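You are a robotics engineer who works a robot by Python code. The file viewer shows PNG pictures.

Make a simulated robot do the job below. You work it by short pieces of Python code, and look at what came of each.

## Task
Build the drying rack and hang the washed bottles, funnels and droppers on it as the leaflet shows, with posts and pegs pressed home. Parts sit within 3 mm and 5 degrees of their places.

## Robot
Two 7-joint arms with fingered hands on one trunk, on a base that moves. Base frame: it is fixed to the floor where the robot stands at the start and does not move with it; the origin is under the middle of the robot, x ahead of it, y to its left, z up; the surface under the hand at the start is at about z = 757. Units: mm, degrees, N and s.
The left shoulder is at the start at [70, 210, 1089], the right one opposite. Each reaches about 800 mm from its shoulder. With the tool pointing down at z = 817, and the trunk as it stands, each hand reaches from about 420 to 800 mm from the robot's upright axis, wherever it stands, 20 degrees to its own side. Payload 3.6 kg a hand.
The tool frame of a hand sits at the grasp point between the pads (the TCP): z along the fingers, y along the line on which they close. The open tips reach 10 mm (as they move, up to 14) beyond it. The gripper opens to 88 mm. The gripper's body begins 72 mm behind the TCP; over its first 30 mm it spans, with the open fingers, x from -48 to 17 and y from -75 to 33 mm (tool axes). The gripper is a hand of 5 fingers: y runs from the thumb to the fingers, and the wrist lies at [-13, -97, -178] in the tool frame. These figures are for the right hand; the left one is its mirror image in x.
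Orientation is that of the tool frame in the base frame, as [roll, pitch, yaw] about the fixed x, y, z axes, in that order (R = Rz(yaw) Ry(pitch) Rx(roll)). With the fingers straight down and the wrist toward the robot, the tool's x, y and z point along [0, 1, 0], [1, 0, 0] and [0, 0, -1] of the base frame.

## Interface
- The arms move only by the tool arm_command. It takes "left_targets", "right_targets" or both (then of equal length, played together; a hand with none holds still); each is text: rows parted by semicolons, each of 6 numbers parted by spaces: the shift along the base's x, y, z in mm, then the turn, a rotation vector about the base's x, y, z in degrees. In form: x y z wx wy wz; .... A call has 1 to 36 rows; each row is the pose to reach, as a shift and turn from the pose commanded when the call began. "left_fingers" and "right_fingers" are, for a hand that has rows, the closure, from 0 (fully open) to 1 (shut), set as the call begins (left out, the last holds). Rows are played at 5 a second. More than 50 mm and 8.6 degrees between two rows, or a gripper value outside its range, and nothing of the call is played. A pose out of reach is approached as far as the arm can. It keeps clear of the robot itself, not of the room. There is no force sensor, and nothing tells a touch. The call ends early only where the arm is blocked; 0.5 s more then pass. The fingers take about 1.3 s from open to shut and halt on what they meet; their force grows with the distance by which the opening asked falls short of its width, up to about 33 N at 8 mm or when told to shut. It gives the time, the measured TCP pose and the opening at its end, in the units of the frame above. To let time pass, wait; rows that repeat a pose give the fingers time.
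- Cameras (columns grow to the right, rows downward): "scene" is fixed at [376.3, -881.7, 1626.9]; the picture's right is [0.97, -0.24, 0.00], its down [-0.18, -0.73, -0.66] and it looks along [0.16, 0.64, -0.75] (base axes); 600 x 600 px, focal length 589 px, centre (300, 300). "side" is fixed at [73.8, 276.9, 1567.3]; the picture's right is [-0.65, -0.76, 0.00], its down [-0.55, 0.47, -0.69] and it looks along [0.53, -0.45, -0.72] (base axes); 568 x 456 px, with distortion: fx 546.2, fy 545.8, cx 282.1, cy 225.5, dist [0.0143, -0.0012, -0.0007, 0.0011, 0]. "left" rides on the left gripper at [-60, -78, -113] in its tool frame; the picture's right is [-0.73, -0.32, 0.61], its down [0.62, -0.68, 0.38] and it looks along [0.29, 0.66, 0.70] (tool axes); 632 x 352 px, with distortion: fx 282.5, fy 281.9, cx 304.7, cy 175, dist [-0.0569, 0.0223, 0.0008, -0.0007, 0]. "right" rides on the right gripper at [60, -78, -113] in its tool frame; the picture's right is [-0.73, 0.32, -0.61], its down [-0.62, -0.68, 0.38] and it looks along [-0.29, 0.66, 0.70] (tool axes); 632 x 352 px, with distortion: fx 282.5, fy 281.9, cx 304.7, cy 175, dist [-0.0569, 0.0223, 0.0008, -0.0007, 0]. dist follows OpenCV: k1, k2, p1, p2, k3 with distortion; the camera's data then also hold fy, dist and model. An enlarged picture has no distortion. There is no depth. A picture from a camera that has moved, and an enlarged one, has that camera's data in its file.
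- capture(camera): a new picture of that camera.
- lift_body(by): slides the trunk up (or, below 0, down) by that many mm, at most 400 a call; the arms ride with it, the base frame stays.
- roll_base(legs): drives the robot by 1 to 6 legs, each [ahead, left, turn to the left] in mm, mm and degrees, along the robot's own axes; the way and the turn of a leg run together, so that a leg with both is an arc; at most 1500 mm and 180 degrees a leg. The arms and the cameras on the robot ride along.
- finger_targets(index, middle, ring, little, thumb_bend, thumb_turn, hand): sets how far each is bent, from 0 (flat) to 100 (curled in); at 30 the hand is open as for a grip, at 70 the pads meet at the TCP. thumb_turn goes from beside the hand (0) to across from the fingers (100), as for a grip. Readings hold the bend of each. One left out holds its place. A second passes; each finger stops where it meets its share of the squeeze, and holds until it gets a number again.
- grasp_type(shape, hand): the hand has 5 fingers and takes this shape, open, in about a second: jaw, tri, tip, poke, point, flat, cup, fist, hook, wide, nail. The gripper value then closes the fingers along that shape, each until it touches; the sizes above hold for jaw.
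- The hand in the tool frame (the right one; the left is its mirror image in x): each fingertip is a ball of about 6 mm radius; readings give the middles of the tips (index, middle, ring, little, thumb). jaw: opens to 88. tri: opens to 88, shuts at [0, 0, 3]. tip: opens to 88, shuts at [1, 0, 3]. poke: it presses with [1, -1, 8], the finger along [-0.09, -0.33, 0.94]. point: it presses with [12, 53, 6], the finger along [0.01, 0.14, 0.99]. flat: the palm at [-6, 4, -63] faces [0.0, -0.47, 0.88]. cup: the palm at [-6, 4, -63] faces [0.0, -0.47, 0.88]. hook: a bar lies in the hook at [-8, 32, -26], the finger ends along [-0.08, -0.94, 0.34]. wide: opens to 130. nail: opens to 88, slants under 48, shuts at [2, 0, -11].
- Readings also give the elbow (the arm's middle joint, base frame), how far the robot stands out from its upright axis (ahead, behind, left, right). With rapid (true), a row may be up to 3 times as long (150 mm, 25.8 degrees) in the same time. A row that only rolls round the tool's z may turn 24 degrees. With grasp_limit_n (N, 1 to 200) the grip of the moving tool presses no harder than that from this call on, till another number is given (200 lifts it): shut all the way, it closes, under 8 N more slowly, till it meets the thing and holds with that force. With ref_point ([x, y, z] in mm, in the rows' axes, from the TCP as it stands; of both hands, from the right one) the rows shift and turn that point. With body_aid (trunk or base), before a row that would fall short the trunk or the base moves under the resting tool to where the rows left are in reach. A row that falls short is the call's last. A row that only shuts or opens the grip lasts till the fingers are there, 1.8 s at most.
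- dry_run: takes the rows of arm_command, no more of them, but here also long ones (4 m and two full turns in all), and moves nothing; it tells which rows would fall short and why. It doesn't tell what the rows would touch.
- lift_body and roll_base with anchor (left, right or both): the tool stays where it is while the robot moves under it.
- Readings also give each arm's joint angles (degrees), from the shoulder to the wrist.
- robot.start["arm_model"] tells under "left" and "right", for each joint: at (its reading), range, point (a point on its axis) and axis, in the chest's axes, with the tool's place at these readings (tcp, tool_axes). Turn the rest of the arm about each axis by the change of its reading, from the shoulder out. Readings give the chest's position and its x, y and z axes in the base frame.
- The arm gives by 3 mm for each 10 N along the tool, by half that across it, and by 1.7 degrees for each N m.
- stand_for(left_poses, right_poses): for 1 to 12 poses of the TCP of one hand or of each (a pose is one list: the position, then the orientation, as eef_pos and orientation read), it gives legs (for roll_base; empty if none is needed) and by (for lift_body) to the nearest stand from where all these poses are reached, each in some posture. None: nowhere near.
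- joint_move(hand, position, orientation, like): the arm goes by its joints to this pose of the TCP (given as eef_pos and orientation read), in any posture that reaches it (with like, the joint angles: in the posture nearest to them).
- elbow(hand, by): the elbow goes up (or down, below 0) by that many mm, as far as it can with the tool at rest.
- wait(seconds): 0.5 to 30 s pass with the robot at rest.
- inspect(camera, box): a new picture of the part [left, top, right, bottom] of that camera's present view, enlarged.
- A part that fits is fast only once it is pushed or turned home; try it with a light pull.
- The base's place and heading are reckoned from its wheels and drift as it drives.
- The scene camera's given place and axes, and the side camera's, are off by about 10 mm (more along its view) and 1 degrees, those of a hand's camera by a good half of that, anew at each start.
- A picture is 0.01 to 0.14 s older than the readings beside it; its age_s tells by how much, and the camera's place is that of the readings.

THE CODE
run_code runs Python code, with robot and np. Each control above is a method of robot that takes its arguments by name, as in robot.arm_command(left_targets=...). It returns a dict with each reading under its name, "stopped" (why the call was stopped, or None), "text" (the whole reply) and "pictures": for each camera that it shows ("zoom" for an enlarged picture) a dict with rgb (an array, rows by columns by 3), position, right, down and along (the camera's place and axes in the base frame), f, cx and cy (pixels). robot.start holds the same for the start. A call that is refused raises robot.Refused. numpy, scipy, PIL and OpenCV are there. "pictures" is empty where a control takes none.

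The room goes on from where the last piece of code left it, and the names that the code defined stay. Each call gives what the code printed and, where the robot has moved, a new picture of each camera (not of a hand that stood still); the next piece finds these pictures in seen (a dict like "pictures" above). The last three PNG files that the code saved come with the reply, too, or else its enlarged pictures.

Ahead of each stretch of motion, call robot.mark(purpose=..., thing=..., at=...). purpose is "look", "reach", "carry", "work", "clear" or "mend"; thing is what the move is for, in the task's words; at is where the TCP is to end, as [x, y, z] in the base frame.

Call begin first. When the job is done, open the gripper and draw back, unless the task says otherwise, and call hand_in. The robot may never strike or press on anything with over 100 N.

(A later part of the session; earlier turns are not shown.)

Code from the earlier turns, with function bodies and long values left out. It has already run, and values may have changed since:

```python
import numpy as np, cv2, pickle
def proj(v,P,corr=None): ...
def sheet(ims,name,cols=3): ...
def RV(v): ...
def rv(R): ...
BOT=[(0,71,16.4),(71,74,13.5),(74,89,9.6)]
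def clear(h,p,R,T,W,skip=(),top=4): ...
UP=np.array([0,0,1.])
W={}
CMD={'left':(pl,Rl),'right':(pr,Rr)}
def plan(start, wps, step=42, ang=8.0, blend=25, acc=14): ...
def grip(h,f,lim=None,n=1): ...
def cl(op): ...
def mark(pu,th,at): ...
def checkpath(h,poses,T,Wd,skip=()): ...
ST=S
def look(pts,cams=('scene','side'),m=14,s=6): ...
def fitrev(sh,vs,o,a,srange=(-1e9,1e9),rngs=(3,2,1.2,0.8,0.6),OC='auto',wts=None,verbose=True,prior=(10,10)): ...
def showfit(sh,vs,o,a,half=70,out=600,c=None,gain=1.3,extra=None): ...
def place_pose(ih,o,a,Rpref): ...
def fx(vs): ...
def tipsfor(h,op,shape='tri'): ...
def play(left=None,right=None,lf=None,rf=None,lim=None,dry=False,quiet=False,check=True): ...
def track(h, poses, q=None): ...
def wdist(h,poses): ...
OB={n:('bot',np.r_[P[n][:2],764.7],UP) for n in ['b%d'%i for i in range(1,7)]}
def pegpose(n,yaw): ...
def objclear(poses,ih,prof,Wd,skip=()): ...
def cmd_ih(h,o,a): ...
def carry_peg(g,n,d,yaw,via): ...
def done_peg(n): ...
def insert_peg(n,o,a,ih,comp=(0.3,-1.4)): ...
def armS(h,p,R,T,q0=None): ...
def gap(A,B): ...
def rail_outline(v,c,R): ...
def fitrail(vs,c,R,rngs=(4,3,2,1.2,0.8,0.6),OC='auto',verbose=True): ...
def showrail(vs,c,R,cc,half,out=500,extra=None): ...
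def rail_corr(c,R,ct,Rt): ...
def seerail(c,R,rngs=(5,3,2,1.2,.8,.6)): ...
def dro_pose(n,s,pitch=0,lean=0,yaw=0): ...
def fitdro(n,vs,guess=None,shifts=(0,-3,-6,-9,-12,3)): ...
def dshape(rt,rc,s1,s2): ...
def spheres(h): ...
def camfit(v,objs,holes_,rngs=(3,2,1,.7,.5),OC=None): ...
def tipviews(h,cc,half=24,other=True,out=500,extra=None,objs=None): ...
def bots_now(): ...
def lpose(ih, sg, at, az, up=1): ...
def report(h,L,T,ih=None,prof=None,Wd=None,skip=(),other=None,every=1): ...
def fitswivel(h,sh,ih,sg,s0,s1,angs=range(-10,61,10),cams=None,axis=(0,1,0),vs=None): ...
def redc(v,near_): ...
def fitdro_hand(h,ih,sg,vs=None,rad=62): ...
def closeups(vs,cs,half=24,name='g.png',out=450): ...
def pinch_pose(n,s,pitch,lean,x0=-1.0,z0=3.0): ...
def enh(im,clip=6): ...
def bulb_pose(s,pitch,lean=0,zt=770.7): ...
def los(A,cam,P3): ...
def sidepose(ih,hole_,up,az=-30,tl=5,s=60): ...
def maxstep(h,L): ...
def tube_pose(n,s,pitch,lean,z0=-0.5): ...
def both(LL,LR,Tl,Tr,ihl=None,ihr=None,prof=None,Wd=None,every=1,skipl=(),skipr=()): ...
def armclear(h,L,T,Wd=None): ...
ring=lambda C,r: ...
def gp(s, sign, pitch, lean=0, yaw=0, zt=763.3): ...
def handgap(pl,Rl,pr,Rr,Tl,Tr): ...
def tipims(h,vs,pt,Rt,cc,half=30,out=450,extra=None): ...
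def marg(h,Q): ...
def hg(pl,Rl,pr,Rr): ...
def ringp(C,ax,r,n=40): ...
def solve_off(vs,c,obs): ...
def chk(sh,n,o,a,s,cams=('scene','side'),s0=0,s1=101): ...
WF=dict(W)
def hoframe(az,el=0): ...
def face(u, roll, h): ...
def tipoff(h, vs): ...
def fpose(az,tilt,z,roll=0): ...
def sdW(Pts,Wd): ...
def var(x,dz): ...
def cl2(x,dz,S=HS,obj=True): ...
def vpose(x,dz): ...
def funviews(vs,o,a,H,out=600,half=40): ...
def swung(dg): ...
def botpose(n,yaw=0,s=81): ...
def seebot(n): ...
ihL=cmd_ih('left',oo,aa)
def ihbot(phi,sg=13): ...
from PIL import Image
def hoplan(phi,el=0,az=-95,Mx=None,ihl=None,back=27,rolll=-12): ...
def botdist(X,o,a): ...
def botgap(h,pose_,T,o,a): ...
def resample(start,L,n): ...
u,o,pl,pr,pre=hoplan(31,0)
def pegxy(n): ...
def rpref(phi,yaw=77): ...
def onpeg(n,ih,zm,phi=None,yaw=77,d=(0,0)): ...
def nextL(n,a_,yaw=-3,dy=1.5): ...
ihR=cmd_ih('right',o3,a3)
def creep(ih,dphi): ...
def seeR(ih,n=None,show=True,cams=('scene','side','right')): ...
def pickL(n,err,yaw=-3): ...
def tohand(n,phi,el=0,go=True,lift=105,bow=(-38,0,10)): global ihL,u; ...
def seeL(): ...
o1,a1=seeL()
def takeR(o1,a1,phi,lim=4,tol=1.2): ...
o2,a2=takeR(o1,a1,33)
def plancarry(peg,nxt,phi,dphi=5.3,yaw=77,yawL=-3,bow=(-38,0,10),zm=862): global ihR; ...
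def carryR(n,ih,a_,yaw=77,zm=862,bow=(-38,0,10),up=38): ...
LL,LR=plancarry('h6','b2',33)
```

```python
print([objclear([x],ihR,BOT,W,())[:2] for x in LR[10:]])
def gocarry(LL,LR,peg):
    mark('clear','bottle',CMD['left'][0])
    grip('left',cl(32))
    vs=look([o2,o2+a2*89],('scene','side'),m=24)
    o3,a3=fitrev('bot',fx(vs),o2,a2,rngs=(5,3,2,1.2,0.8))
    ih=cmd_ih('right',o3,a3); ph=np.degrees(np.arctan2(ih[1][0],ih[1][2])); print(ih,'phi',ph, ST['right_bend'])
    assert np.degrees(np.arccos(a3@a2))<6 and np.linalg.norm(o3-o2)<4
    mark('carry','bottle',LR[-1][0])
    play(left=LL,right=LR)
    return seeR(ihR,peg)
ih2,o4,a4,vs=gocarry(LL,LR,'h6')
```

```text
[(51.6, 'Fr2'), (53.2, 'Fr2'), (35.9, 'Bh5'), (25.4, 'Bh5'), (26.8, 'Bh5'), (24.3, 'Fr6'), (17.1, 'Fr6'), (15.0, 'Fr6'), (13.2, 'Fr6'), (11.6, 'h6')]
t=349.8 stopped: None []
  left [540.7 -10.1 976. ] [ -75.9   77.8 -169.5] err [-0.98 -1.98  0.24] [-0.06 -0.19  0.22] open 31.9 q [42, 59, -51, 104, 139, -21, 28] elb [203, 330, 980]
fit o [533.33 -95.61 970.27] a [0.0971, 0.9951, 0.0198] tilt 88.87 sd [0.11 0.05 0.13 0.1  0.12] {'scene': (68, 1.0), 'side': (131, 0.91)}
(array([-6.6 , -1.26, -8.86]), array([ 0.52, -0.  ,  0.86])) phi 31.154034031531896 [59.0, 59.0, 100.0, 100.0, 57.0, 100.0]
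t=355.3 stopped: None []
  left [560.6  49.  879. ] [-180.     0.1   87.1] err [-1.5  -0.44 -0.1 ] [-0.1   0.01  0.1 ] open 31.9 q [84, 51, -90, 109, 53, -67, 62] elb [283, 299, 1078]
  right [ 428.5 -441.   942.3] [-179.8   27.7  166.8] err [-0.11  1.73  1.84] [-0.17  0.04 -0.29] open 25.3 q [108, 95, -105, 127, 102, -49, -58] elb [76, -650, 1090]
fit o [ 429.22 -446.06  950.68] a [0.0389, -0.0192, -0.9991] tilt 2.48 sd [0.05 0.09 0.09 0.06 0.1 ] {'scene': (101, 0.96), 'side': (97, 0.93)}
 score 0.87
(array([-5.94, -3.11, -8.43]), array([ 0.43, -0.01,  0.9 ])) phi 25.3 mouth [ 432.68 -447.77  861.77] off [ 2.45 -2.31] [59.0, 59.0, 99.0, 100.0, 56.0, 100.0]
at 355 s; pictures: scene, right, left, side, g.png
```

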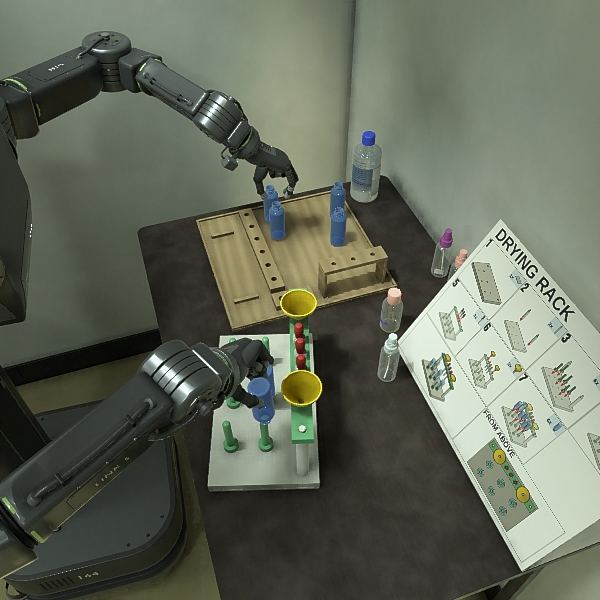

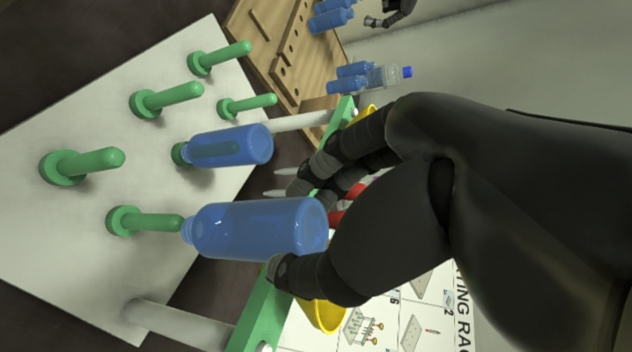

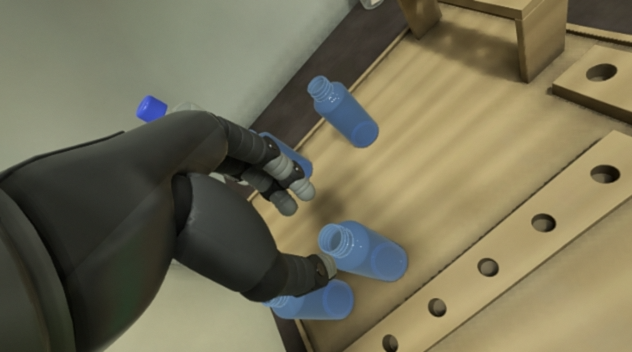

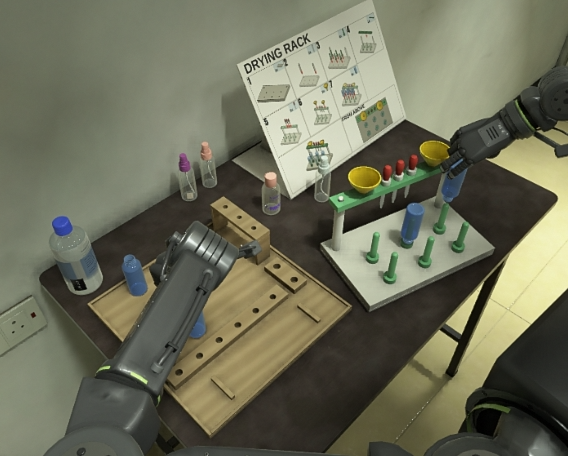

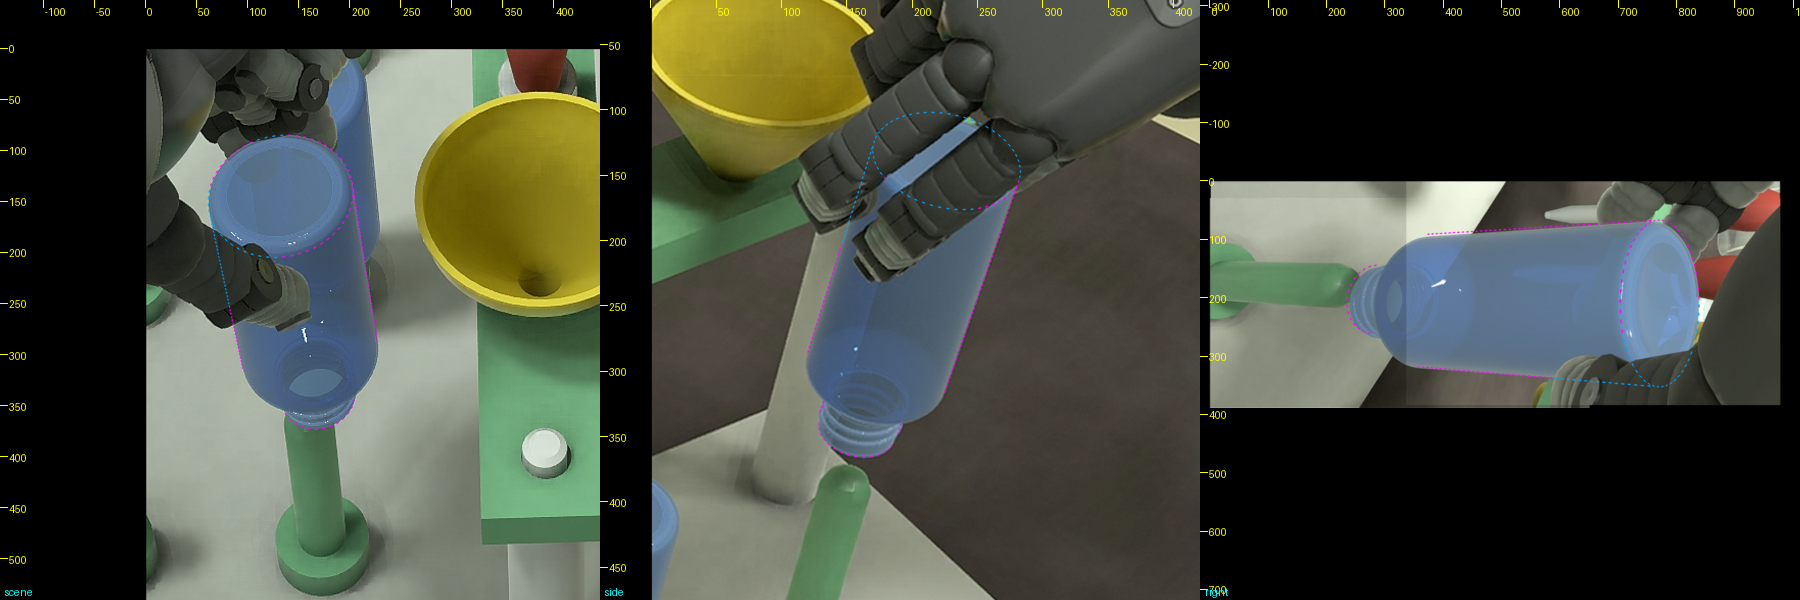

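```python
def plandown(peg,ih2,yaw=77,dc=0.3,d=(0,0),zs=788.7):
    ih3=creep(ih2,dc); A1=onpeg(peg,ih3,857,yaw=yaw,d=d); A2=onpeg(peg,ih3,840,yaw=yaw,d=d); S=onpeg(peg,ih3,zs,yaw=yaw)
    LR=plan(CMD['right'],[(A1[0],A1[1],7,2),(A2[0],A2[1],9,2),(S[0]+[0,0,7],S[1],16,2),(S[0],S[1],5)],ang=7.8)
    print(len(LR),[((p+R@ih3[0]+R@ih3[1]*89)-np.r_[pegxy(peg),0]).round(1).tolist() for p,R in LR])
    print('hand',checkpath('right',LR,tipsfor('right',27),W,(peg,))[0],'open',checkpath('right',LR,tipsfor('right',46),W,(peg,))[0],'obj',objclear(LR,ih3,BOT,W,(peg,'plate'))[:2])
    return LR,ih3
LR,ih3=plandown('h6',ih2)
def hoverL(n):
    v2,pt,Rt=seebot(n); ob=OB[n][1]; print('neck in true tool',Rt.T@(ob+[0,0,81]-pt))
    return tipims('left',v2,pt,Rt,ob+[0,0,95],half=40,out=500,extra=lambda v:[proj(v,ringp(ob+[0,0,89],UP,9.5))]),pt-CMD['left'][0]
ims,err=hoverL('b2'); sheet(ims,'g.png',3)
```

```text
9 [[1.7, -1.4, 859.8], [0.4, -0.3, 857.6], [0.0, 0.0, 851.0], [0.0, 0.0, 842.4], [0.0, 0.0, 830.4], [0.0, 0.0, 815.0], [0.0, 0.0, 800.1], [0.0, 0.0, 793.2], [0.0, 0.0, 788.7]]
hand (10.1, 'Fr6', 'little') open (10.1, 'Fr6', 'little') obj (12.3, 'Fr6')
loc [-0.27 -2.78  1.03 -0.29 -0.05  0.14] n 492 inl 0.82 true-cmd [-1.77 -3.22  0.93]
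neck in true tool [ 2.73  1.61 34.31]
at 355 s; pictures: g.png
```

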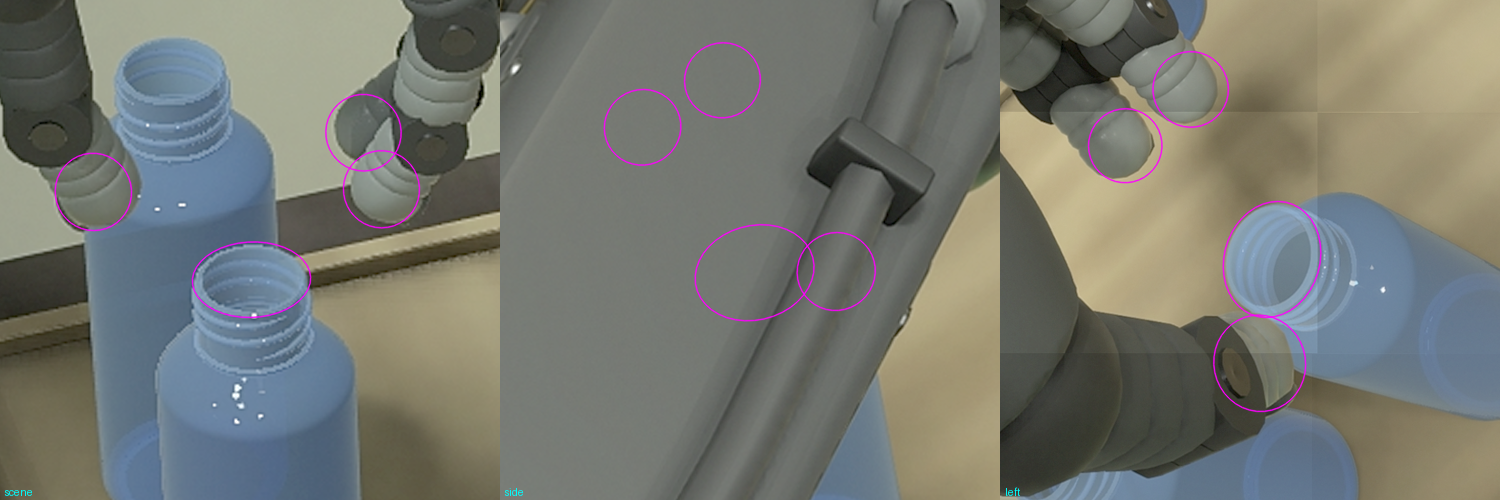

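```python
def downL(d,m):
    pL,RL=CMD['left']; p=pL+np.r_[d,-30.3]
    L=plan(CMD['left'],[(p+[0,0,18],RL,8,4),(p,RL,6)],ang=7.8)
    return resample(CMD['left'],L,m) if len(L)<m else L
LL=downL([0.8,-0.3],len(LR))
mark('carry','bottle',LR[-1][0])
play(left=LL,right=LR)
def seePeg(peg,cams=('scene','side','right'),a0=(0,0,-1.)):
    a0=np.array(a0)/np.linalg.norm(a0); c=np.r_[pegxy(peg),789.3]
    vs=look([c-a0*89,c+a0*9],cams,m=22)
    o6,a6=fitrev('bot',fx(vs),c-a0*89,a0); print('mouth off',o6+a6*89-c,'top off',o6[:2]-c[:2])
    return showfit('bot',vs,o6,a6,half=70)
ims=seePeg('h6'); print(ST['right_bend'])
v2,pt,Rt=seebot('b2'); ob=OB['b2'][1]; print('neck in true tool',Rt.T@(ob+[0,0,81]-pt))
sheet(ims+tipims('left',v2,pt,Rt,ob+[0,0,85],half=35,out=600,extra=lambda v:[proj(v,ringp(ob+[0,0,89],UP,9.5))]),'g.png',3)
```

```text
t=357.6 stopped: None []
  left [562.1  48.5 849.1] [-180.     0.1   87.1] err [-0.8  -0.64  0.3 ] [-0.1   0.01  0.1 ] open 31.9 q [81, 51, -91, 108, 49, -64, 64] elb [285, 298, 1062]
  right [ 427.6 -441.6  868.2] [179.3  25.1 166.4] err [-1.64  0.33  0.62] [ 0.03 -0.13 -0.3 ] open 26.6 q [99, 92, -111, 124, 100, -38, -63] elb [84, -652, 1090]
fit o [ 430.01 -444.99  878.53] a [0.0132, -0.0081, -0.9999] tilt 0.89 sd [0.05 0.09 0.09 0.06 0.08] {'scene': (86, 0.9), 'side': (87, 0.97)}
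mouth off [ 0.95 -0.25  0.24] top off [-0.23  0.47]
[59.0, 60.0, 99.0, 100.0, 58.0, 100.0]
loc [-0.46 -1.55  0.61 -0.07 -0.65  0.11] n 457 inl 0.82 true-cmd [-1.26 -2.19  0.91]
neck in true tool [1.72 0.33 4.01]
at 358 s; pictures: scene, right, left, side, g.png
```

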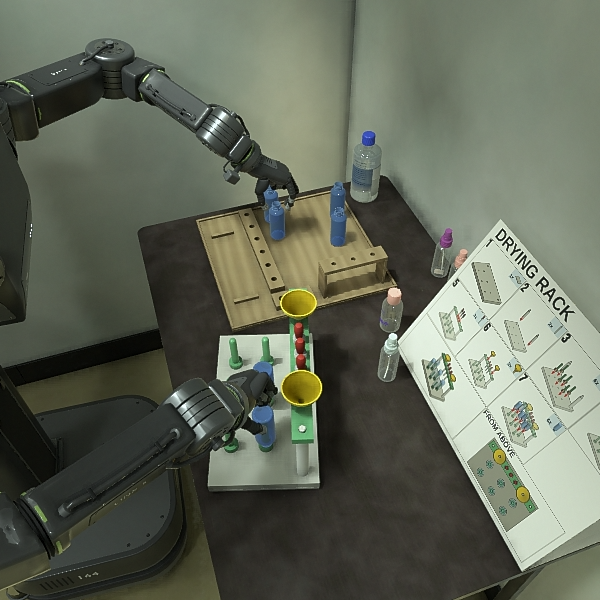

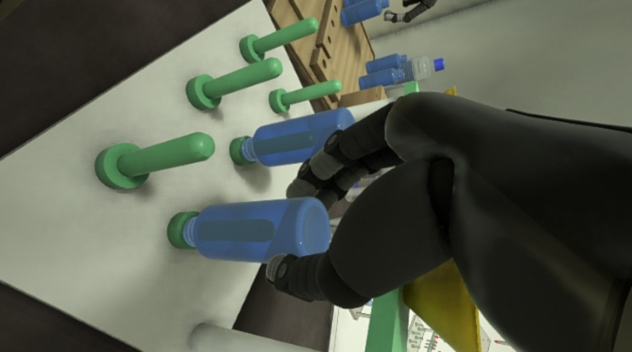

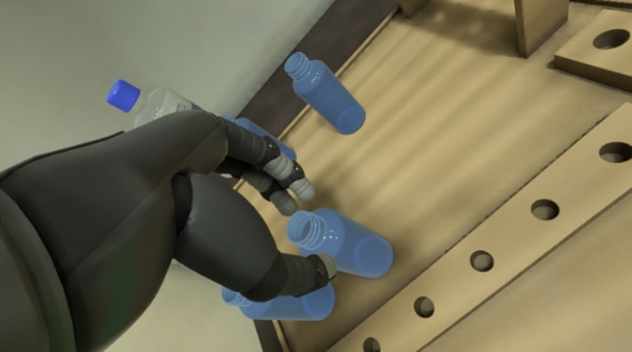

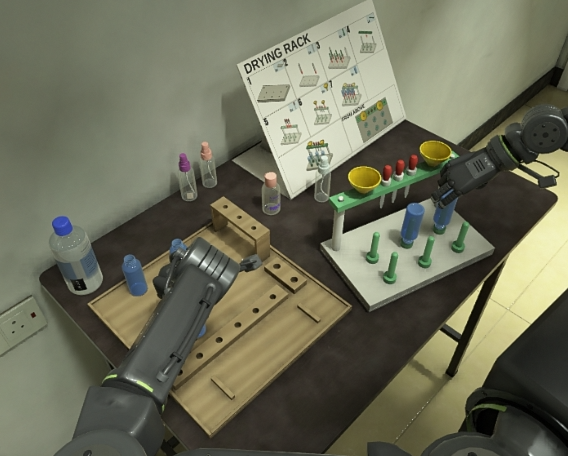

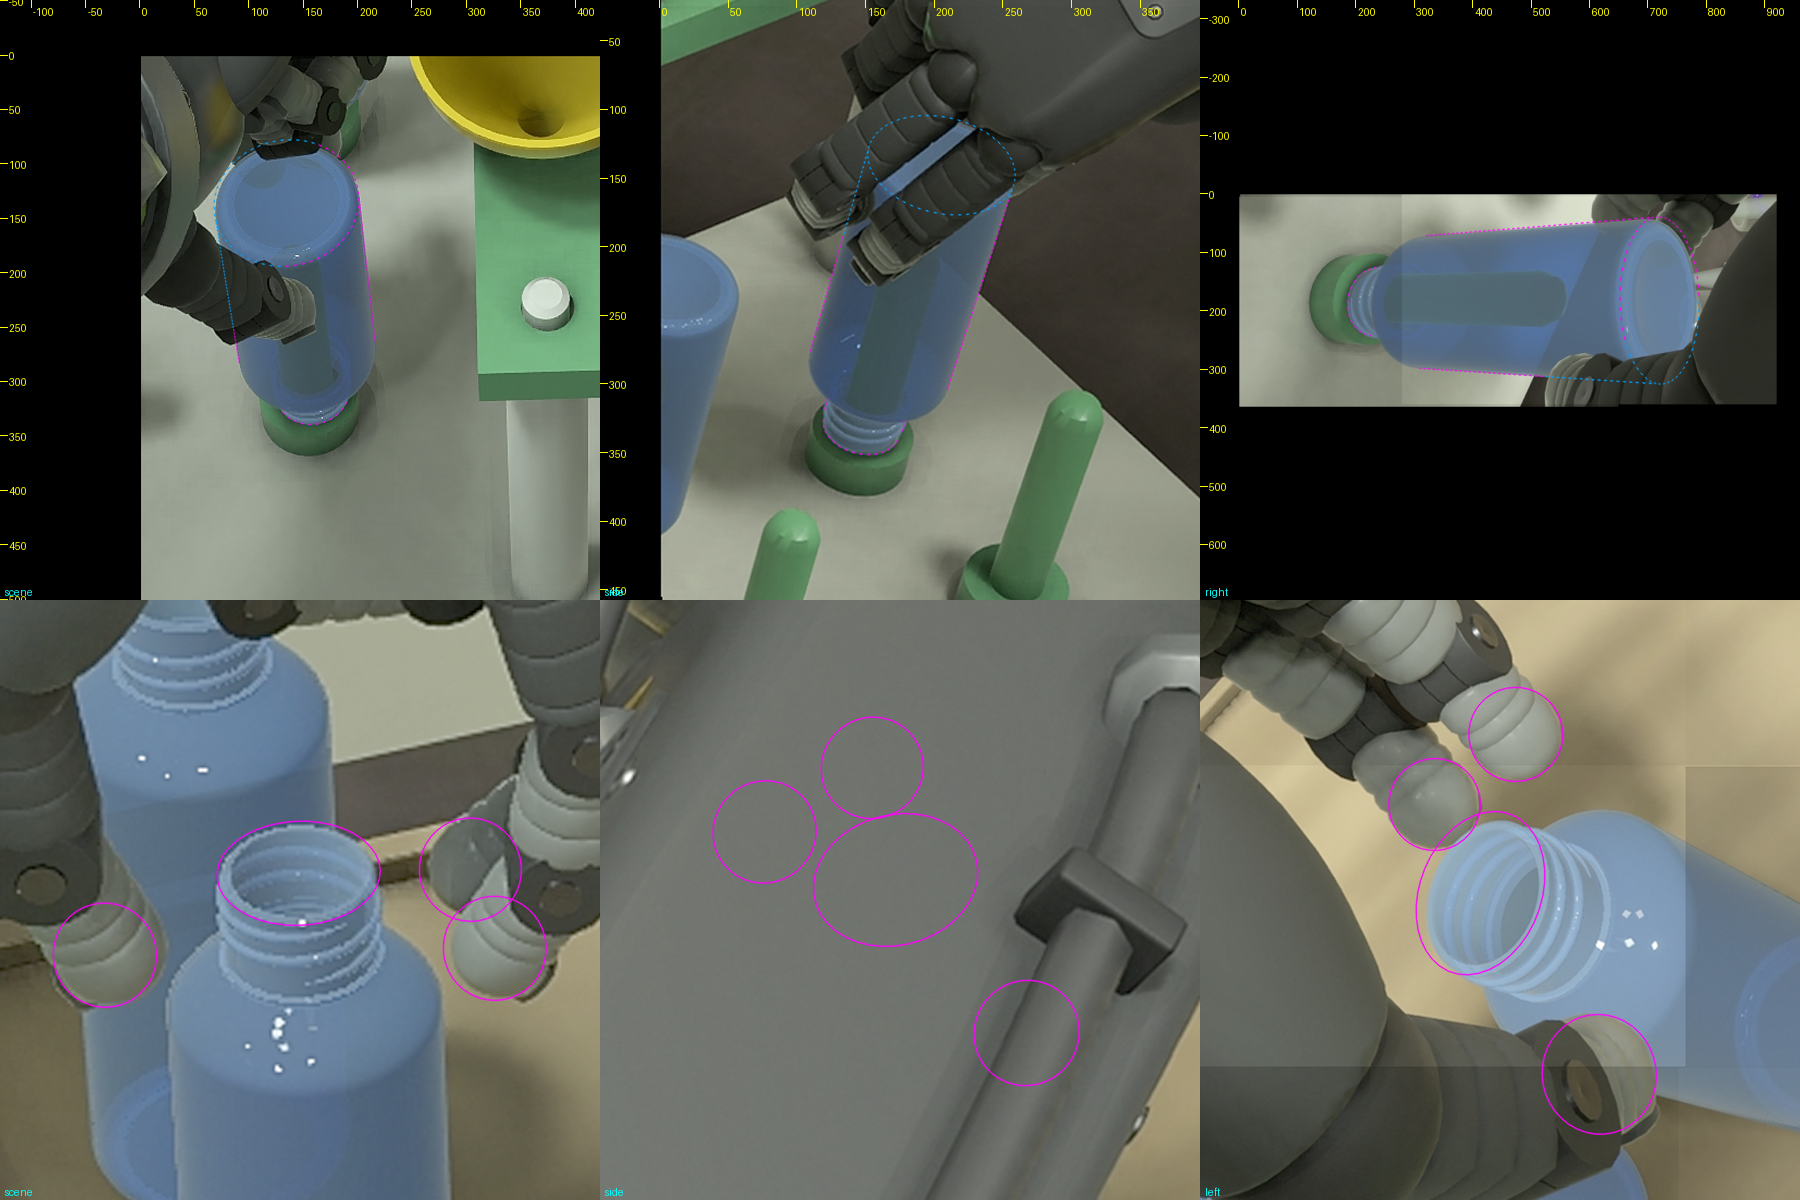

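```python
def swap(peg,op=46,a0=(0,0,-1.),close=True):
    mark('reach','bottle',CMD['left'][0]) if close else mark('clear','bottle',CMD['right'][0])
    if close: play(left=[CMD['left']],right=[CMD['right']],lf=1,rf=cl(op),lim=5)
    else: play(right=[CMD['right']],rf=cl(op))
    print(ST['left_bend'],ST['left_fingertips'],ST['right_opening']); W['B'+peg]=WF['B'+peg]
    return seePeg(peg,a0=a0)
ims=swap('h6')
v2=look([ob,ob+[0,0,89]],('scene','left'),m=22)
sheet(ims+showfit('bot',v2,ob,UP,half=60),'g.png',3)
def tohand(n,phi,el=0,lift=105,bow=(-38,0,16),rise=(-8,1,55)):
    global u,ihL
    if n in W: W.pop(n)
    if n in OB: OB.pop(n)
    ih0=(np.array([0,0,84.5]),np.array([0,0,-1.])); ihs=(np.array([7.5,-1.5,86.]),np.array([-0.075,0.02,-1.])/np.linalg.norm([-0.075,0.02,-1.]))
    u,o,pl,pr,pre=hoplan(phi,el,ihl=ihs)
    p0,R0=CMD['left']; pR,RR=CMD['right']; t=pR+np.array(rise)
    LL=plan(CMD['left'],[(p0+[0,0,lift],R0,35),pl],ang=7.8)
    fr=0.45; mid=(t*(1-fr)+pre[0]*fr+np.array(bow),RV(rv(pre[1]@RR.T)*fr)@RR,42,60)
    LR=plan(CMD['right'],[(pR+[-1,0,16],RR,9,3),(t,RR,26,16),mid,pre],ang=7.8)
    m=max(len(LL),len(LR))
    if len(LR)<m: LR=resample(CMD['right'],LR,m)
    if len(LL)<m: LL=resample(CMD['left'],LL,m)
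    print(m,maxstep('left',LL),maxstep('right',LR),'objL',objclear(LL[2:],ih0,BOT,W,())[:2],'handL',checkpath('left',LL,np.array(ST['left_fingertips']),W,())[0])
    print('handR',[checkpath('right',[x],tipsfor('right',46),W,())[0][:2] for x in LR[:14]])
    print('bottle-right',min(botgap('right',r_,tipsfor('right',46),l_[0]+l_[1]@ihs[0],l_[1]@ihs[1]) for l_,r_ in zip(LL,LR)))
    QL=track('left',LL); print('elbow y',max(armS('left',*l_,tipsfor('left',12),q[:7])[1][1] for l_,q in zip(LL,QL)).round(0),'wd',wdist('right',LR).min())
    ihL=ihs; play(left=LL,right=LR,dry=True)
    return LL,LR
LL,LR=tohand('b2',34)
```

```text
t=359.3 stopped: None []
  left [562.2  48.5 849.5] [-179.9    0.    87.1] err [-0.7  -0.64  0.7 ] [0.01 0.1  0.1 ] open 10.2 q [81, 51, -91, 108, 49, -64, 64] elb [285, 298, 1062]
  right [ 427.7 -441.4  866.8] [179.2  25.  166.3] err [-1.54  0.53 -0.78] [ 0.15 -0.06 -0.36] open 46.0 q [99, 92, -111, 124, 100, -38, -63] elb [84, -652, 1090]
[66.0, 65.0, 98.0, 99.0, 64.0, 100.0] [[-7.6, 9.8, 4.1], [8.2, 11.3, 3.8], [21.4, -6.0, -51.3], [31.3, -6.4, -55.7], [-1.0, -15.5, 3.7]] 46.0
fit o [ 430.6  -444.98  878.56] a [0.0019, -0.0059, -1.0] tilt 0.35 sd [0.05 0.08 0.1  0.07 0.08] {'scene': (86, 0.93), 'side': (71, 0.96)}
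mouth off [ 0.54 -0.04  0.26] top off [0.37 0.48]
20 (np.float64(28.2), np.float64(6.85)) (np.float64(26.2), np.float64(7.6)) objL (23.1, 'b1') handL (31.9, 'b1', 'middletip')
handR [(3.5, 'Bh6'), (3.9, 'Bh6'), (14.5, 'Bh6'), (29.7, 'Fr6'), (36.7, 'Fr6'), (43.8, 'Bh6'), (47.6, 'd1R'), (41.4, 'Fr2'), (35.9, 'Fr2'), (34.9, 'Fr2'), (37.0, 'Fr2'), (42.5, 'Fr2'), (43.2, 'Fr2'), (43.2, 'Fr2')]
bottle-right 10.3
elbow y 340.0 wd 304.0
20 rows; ['every row is in reach']
at 359 s; pictures: scene, right, left, side, g.png
```

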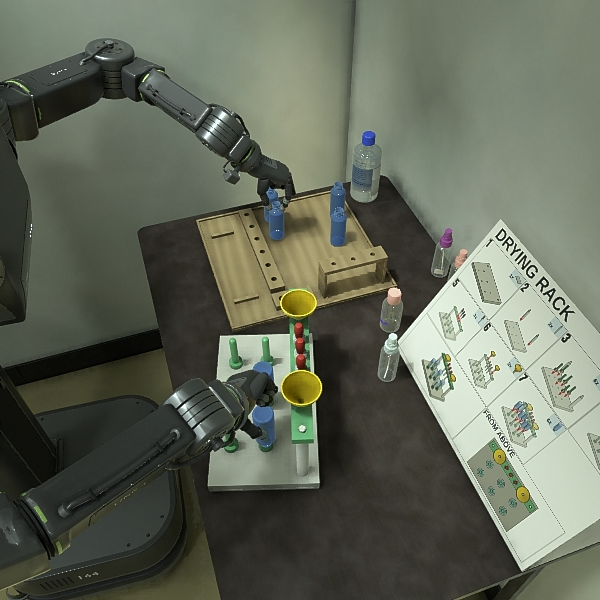

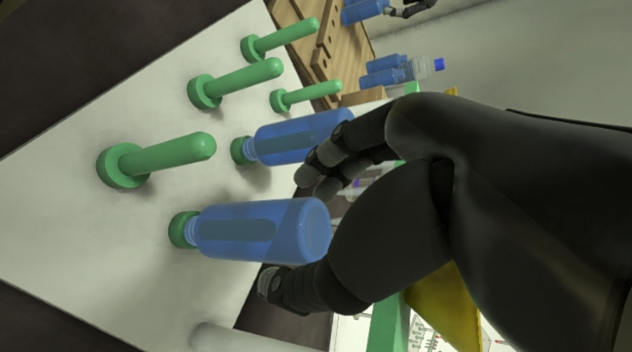

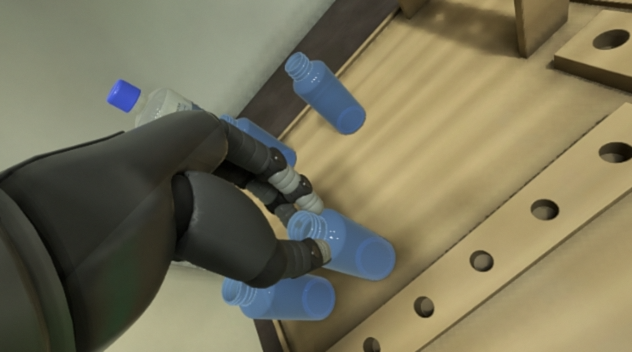

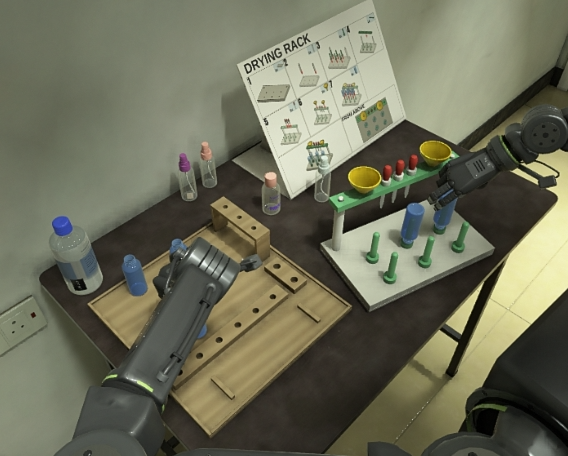

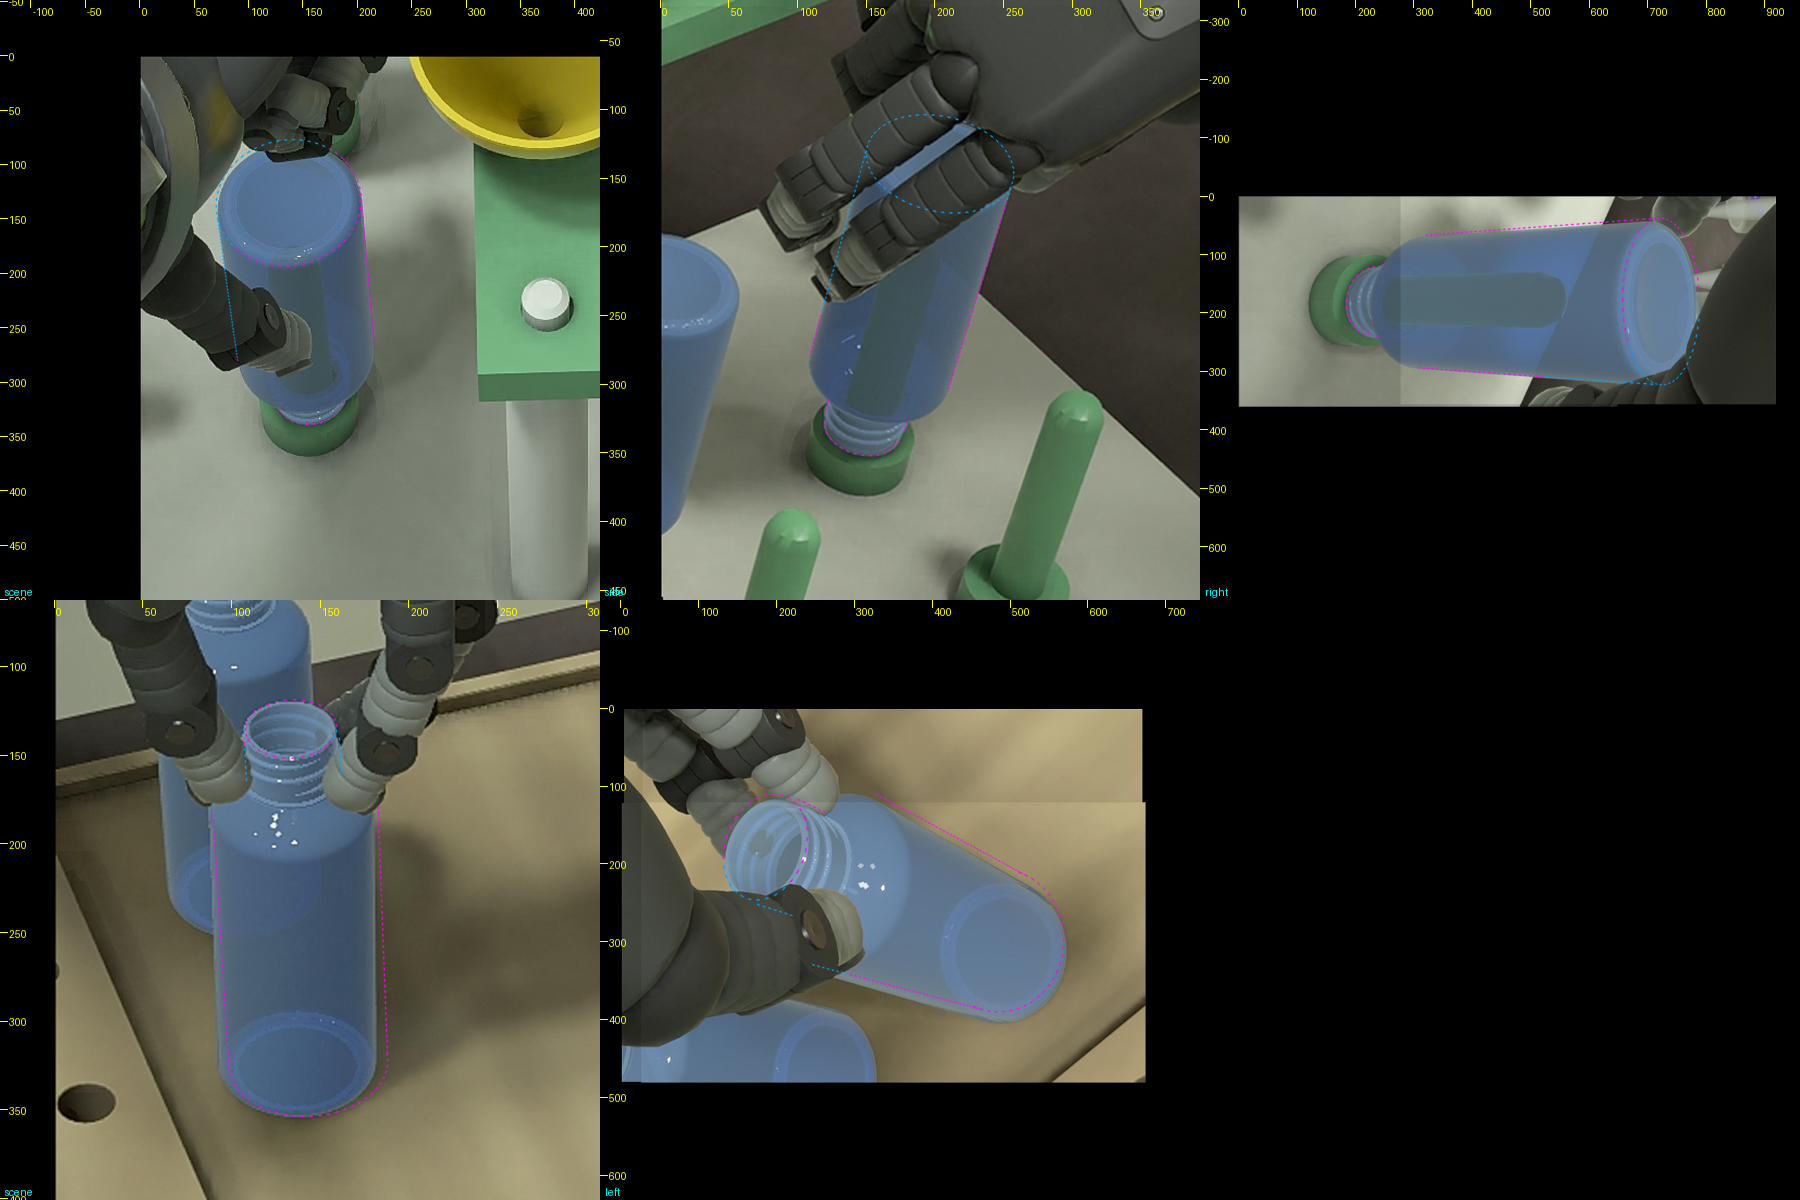

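```python
mark('carry','bottle',LL[-1][0])
play(left=LL,right=LR)
o1,a1=seeL()
```

```text
t=364.4 stopped: None []
  left [540.5  -7.  976.2] [ -70.8   77.4 -163.9] err [-0.89 -0.05  0.13] [-0.16 -0.14  0.33] open 9.0 q [41, 59, -50, 105, 141, -20, 28] elb [200, 330, 976]
  right [ 532.7 -107.6  975.4] [-179.6  -55.9   84.8] err [-0.43  1.84 -1.28] [-0.08  0.23  0.13] open 46.2 q [82, 42, -86, 117, 39, -42, 120] elb [319, -527, 1062]
fit o [533.1  -93.6  977.86] a [0.08, 0.9966, -0.0213] tilt 88.78 sd [0.05 0.05 0.08 0.06 0.08] {'scene': (113, 0.95), 'side': (144, 0.88)}
 score 0.86
dev [-0.76 -0.65  2.86] ih (array([ 4.91, -2.8 , 86.88]), array([-0.05,  0.02, -1.  ])) [66.0, 66.0, 100.0, 100.0, 65.0, 100.0]
at 364 s; pictures: scene, right, left, side, g.png
```

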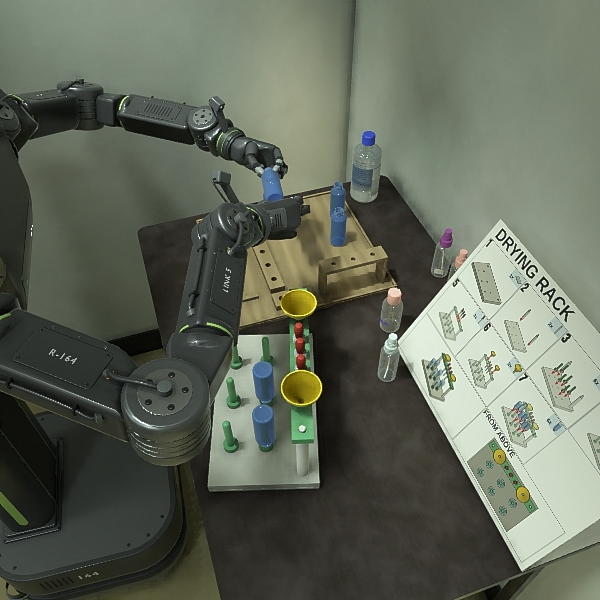

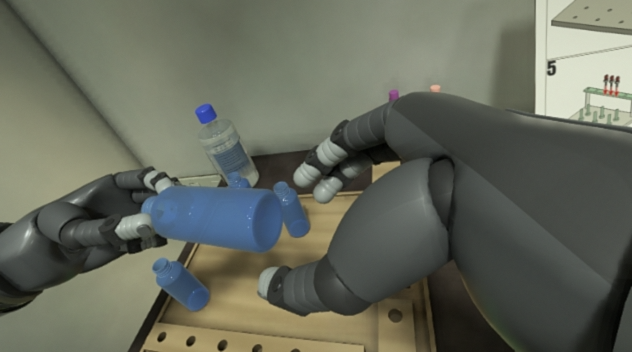

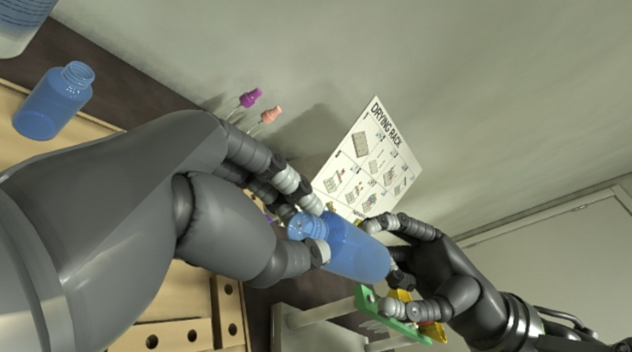

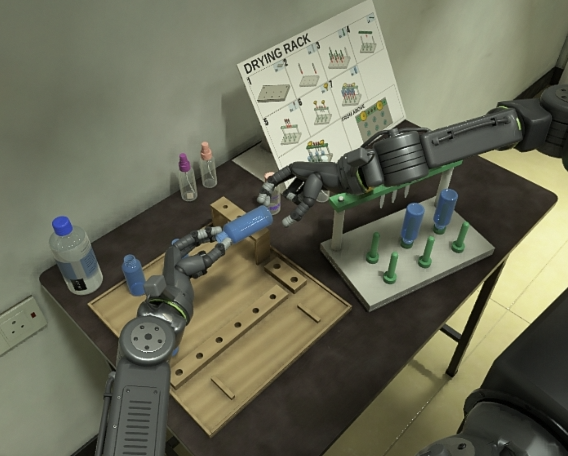

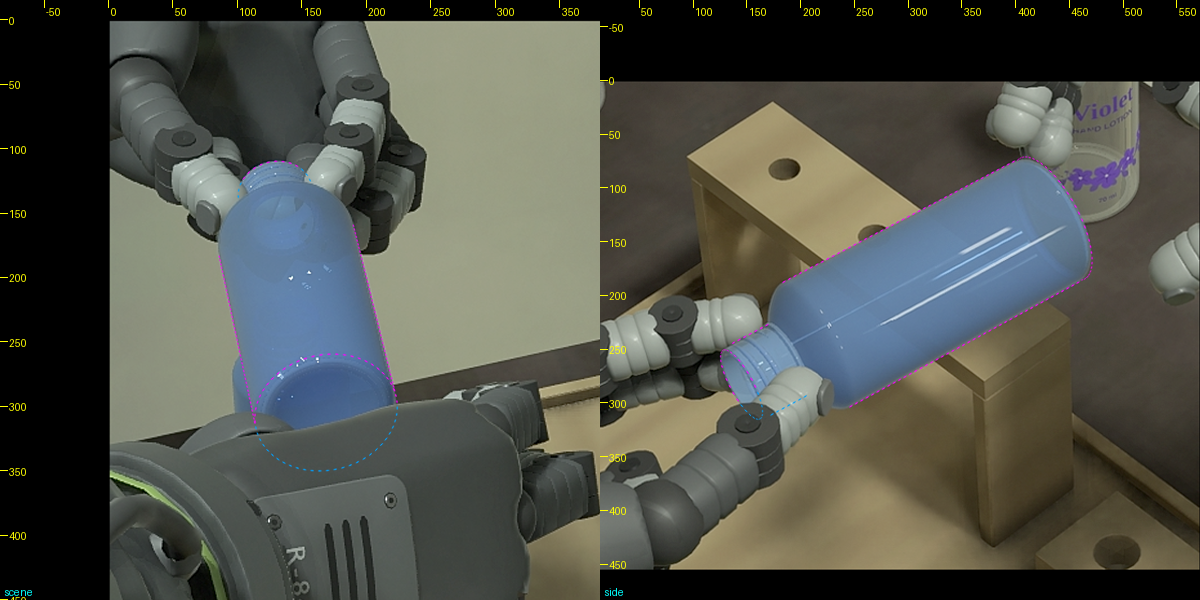

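```python
o2,a2=takeR(o1,a1,33)
LL,LR=plancarry('h4','b1',33,dphi=6.5)
print([objclear([x],ihR,BOT,W,())[:2] for x in LR[8:]])
Image.new('RGB',(8,8)).save('g.png')
```

```text
3 [6.2, 5.4, 5.4]
t=366.3 stopped: None []
  right [533.7 -83.2 977.1] [-179.9  -55.8   85.1] err [-0.94 -0.03 -2.17] [ 0.03  0.17 -0.23] open 46.2 q [82, 37, -86, 115, 37, -44, 122] elb [329, -508, 1058]
fit o [533.21 -94.12 979.58] a [0.0734, 0.9968, -0.0321] tilt 88.16 sd [0.12 0.06 0.15 0.12 0.13] {'scene': (61, 1.0), 'side': (145, 0.86)}
off axis [-1.32 -0.06  0.83] s 13.56869022198124
NOT CLOSED
19 (np.float64(17.2), np.float64(7.76)) objR (17.6, 'Fr2') handR (21.7, 'Fr2', 'middletip') wd 307.0
 seat 27 [(18.8, 'Fr2', 'little'), (24.9, 'railR', 'little'), (34.4, 'Bh5', 'thumb'), (40.6, 'PA', 'middletip')]
 seat 44 [(18.8, 'Fr2', 'little'), (24.9, 'railR', 'little'), (28.3, 'Bh5', 'thumb'), (37.9, 'PA', 'middletip')]
 q [ 116.   64. -118.  130.   78.  -38.  -14.    0.] [ 105.   63. -121.  128.   60.  -31.   -5.    0.]
(np.float64(13.8), np.float64(6.66)) handL (18.4, 'b1', 'indextip') pick [(62.7, 'pegholder', 'thumbtip'), (73.9, 'tray', 'indextip'), (81.9, 'table', 'indextip'), (94.2, 'b5', 'middle')] elbow y 348.0 [ 77.  58. -87. 107.  52. -61.  55.   0.]
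19 rows; ['every row is in reach']
True
[(86.3, 'Fr2'), (79.5, 'Fr2'), (70.6, 'Fr2'), (59.4, 'Fr2'), (47.4, 'Fr2'), (35.2, 'Fr2'), (24.2, 'Fr2'), (17.6, 'Fr2'), (15.0, 'Fr2'), (13.2, 'Fr2'), (11.6, 'h4')]
at 366 s; pictures: scene, right, side, g.png
```

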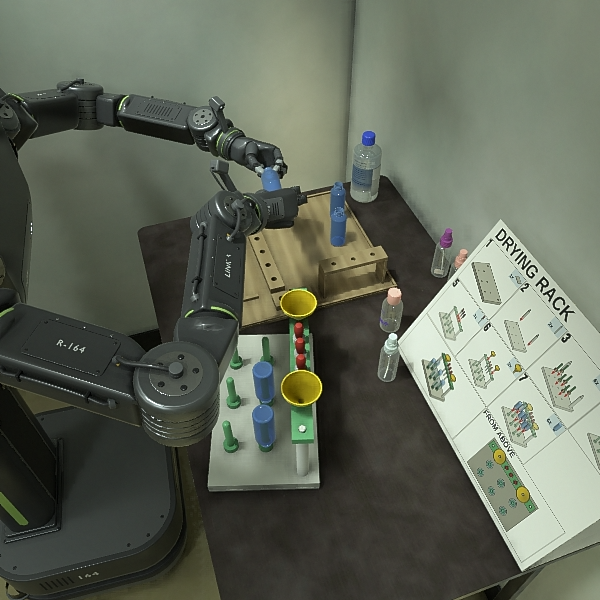

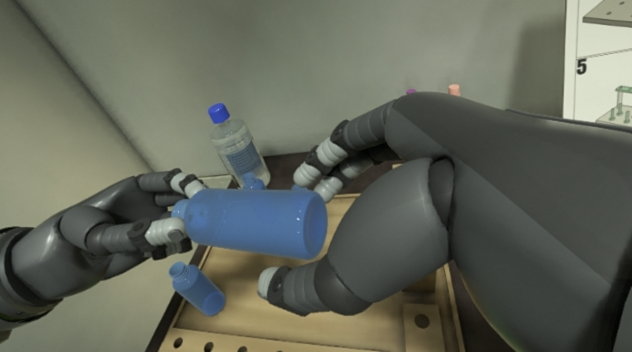

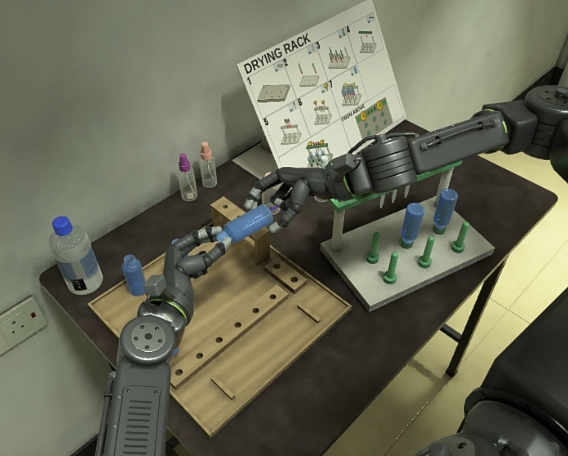

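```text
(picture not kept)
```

```python
pr=place_pose(ihbot(33),o2+a2*1.2+[0,0,0.4],a2,face(-u,0,'right')); print(pr[0]-CMD['right'][0])
mark('reach','bottle',pr[0])
play(right=[pr]*6,rf=1,lim=4); print(ST['right_bend'],ST['right_fingertips'])
vs=look([o2,o2+a2*89],('scene','side'),m=24)
o2,a2=fitrev('bot',fx(vs),o2,a2,rngs=(4,2.5,1.5,0.8)); print(cmd_ih('right',o2,a2))
LL,LR=plancarry('h4','b1',33,dphi=6.5)
sheet(showfit('bot',vs,o2,a2,half=70),'g.png',2)
```

```text
[0.12 0.7  1.96]
t=367.9 stopped: None []
  right [534.4 -82.4 979.8] [-179.5  -55.2   85.2] err [-0.36  0.07 -1.44] [ 0.08  0.5  -0.18] open 25.2 q [83, 37, -86, 114, 39, -43, 121] elb [329, -504, 1066]
[59.0, 59.0, 98.0, 99.0, 56.0, 100.0] [[8.2, 18.9, 4.0], [-6.8, 18.2, 4.1], [-20.4, -5.8, -50.4], [-30.3, -7.0, -55.5], [0.0, -23.0, 3.0]]
fit o [532.04 -94.12 979.52] a [0.0866, 0.9954, -0.0404] tilt 87.69 sd [0.14 0.06 0.17 0.14 0.15] {'scene': (50, 1.0), 'side': (124, 0.9)}
(array([-8.15, -1.87, -8.73]), array([0.54, 0.01, 0.84]))
19 (np.float64(17.1), np.float64(7.72)) objR (17.5, 'Fr2') handR (21.7, 'Fr2', 'middletip') wd 307.0
 seat 27 [(18.8, 'Fr2', 'little'), (24.9, 'railR', 'little'), (34.4, 'Bh5', 'thumb'), (40.6, 'PA', 'middletip')]
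 seat 44 [(18.8, 'Fr2', 'little'), (24.9, 'railR', 'little'), (28.3, 'Bh5', 'thumb'), (37.9, 'PA', 'middletip')]
 q [ 115.   64. -117.  130.   78.  -38.  -14.    0.] [ 104.   63. -121.  128.   60.  -31.   -5.    0.]
(np.float64(13.8), np.float64(6.66)) handL (18.4, 'b1', 'indextip') pick [(62.7, 'pegholder', 'thumbtip'), (73.9, 'tray', 'indextip'), (81.9, 'table', 'indextip'), (94.2, 'b5', 'middle')] elbow y 348.0 [ 77.  58. -87. 107.  52. -61.  55.   0.]
19 rows; ['every row is in reach']
True
at 368 s; pictures: scene, right, side, g.png
```

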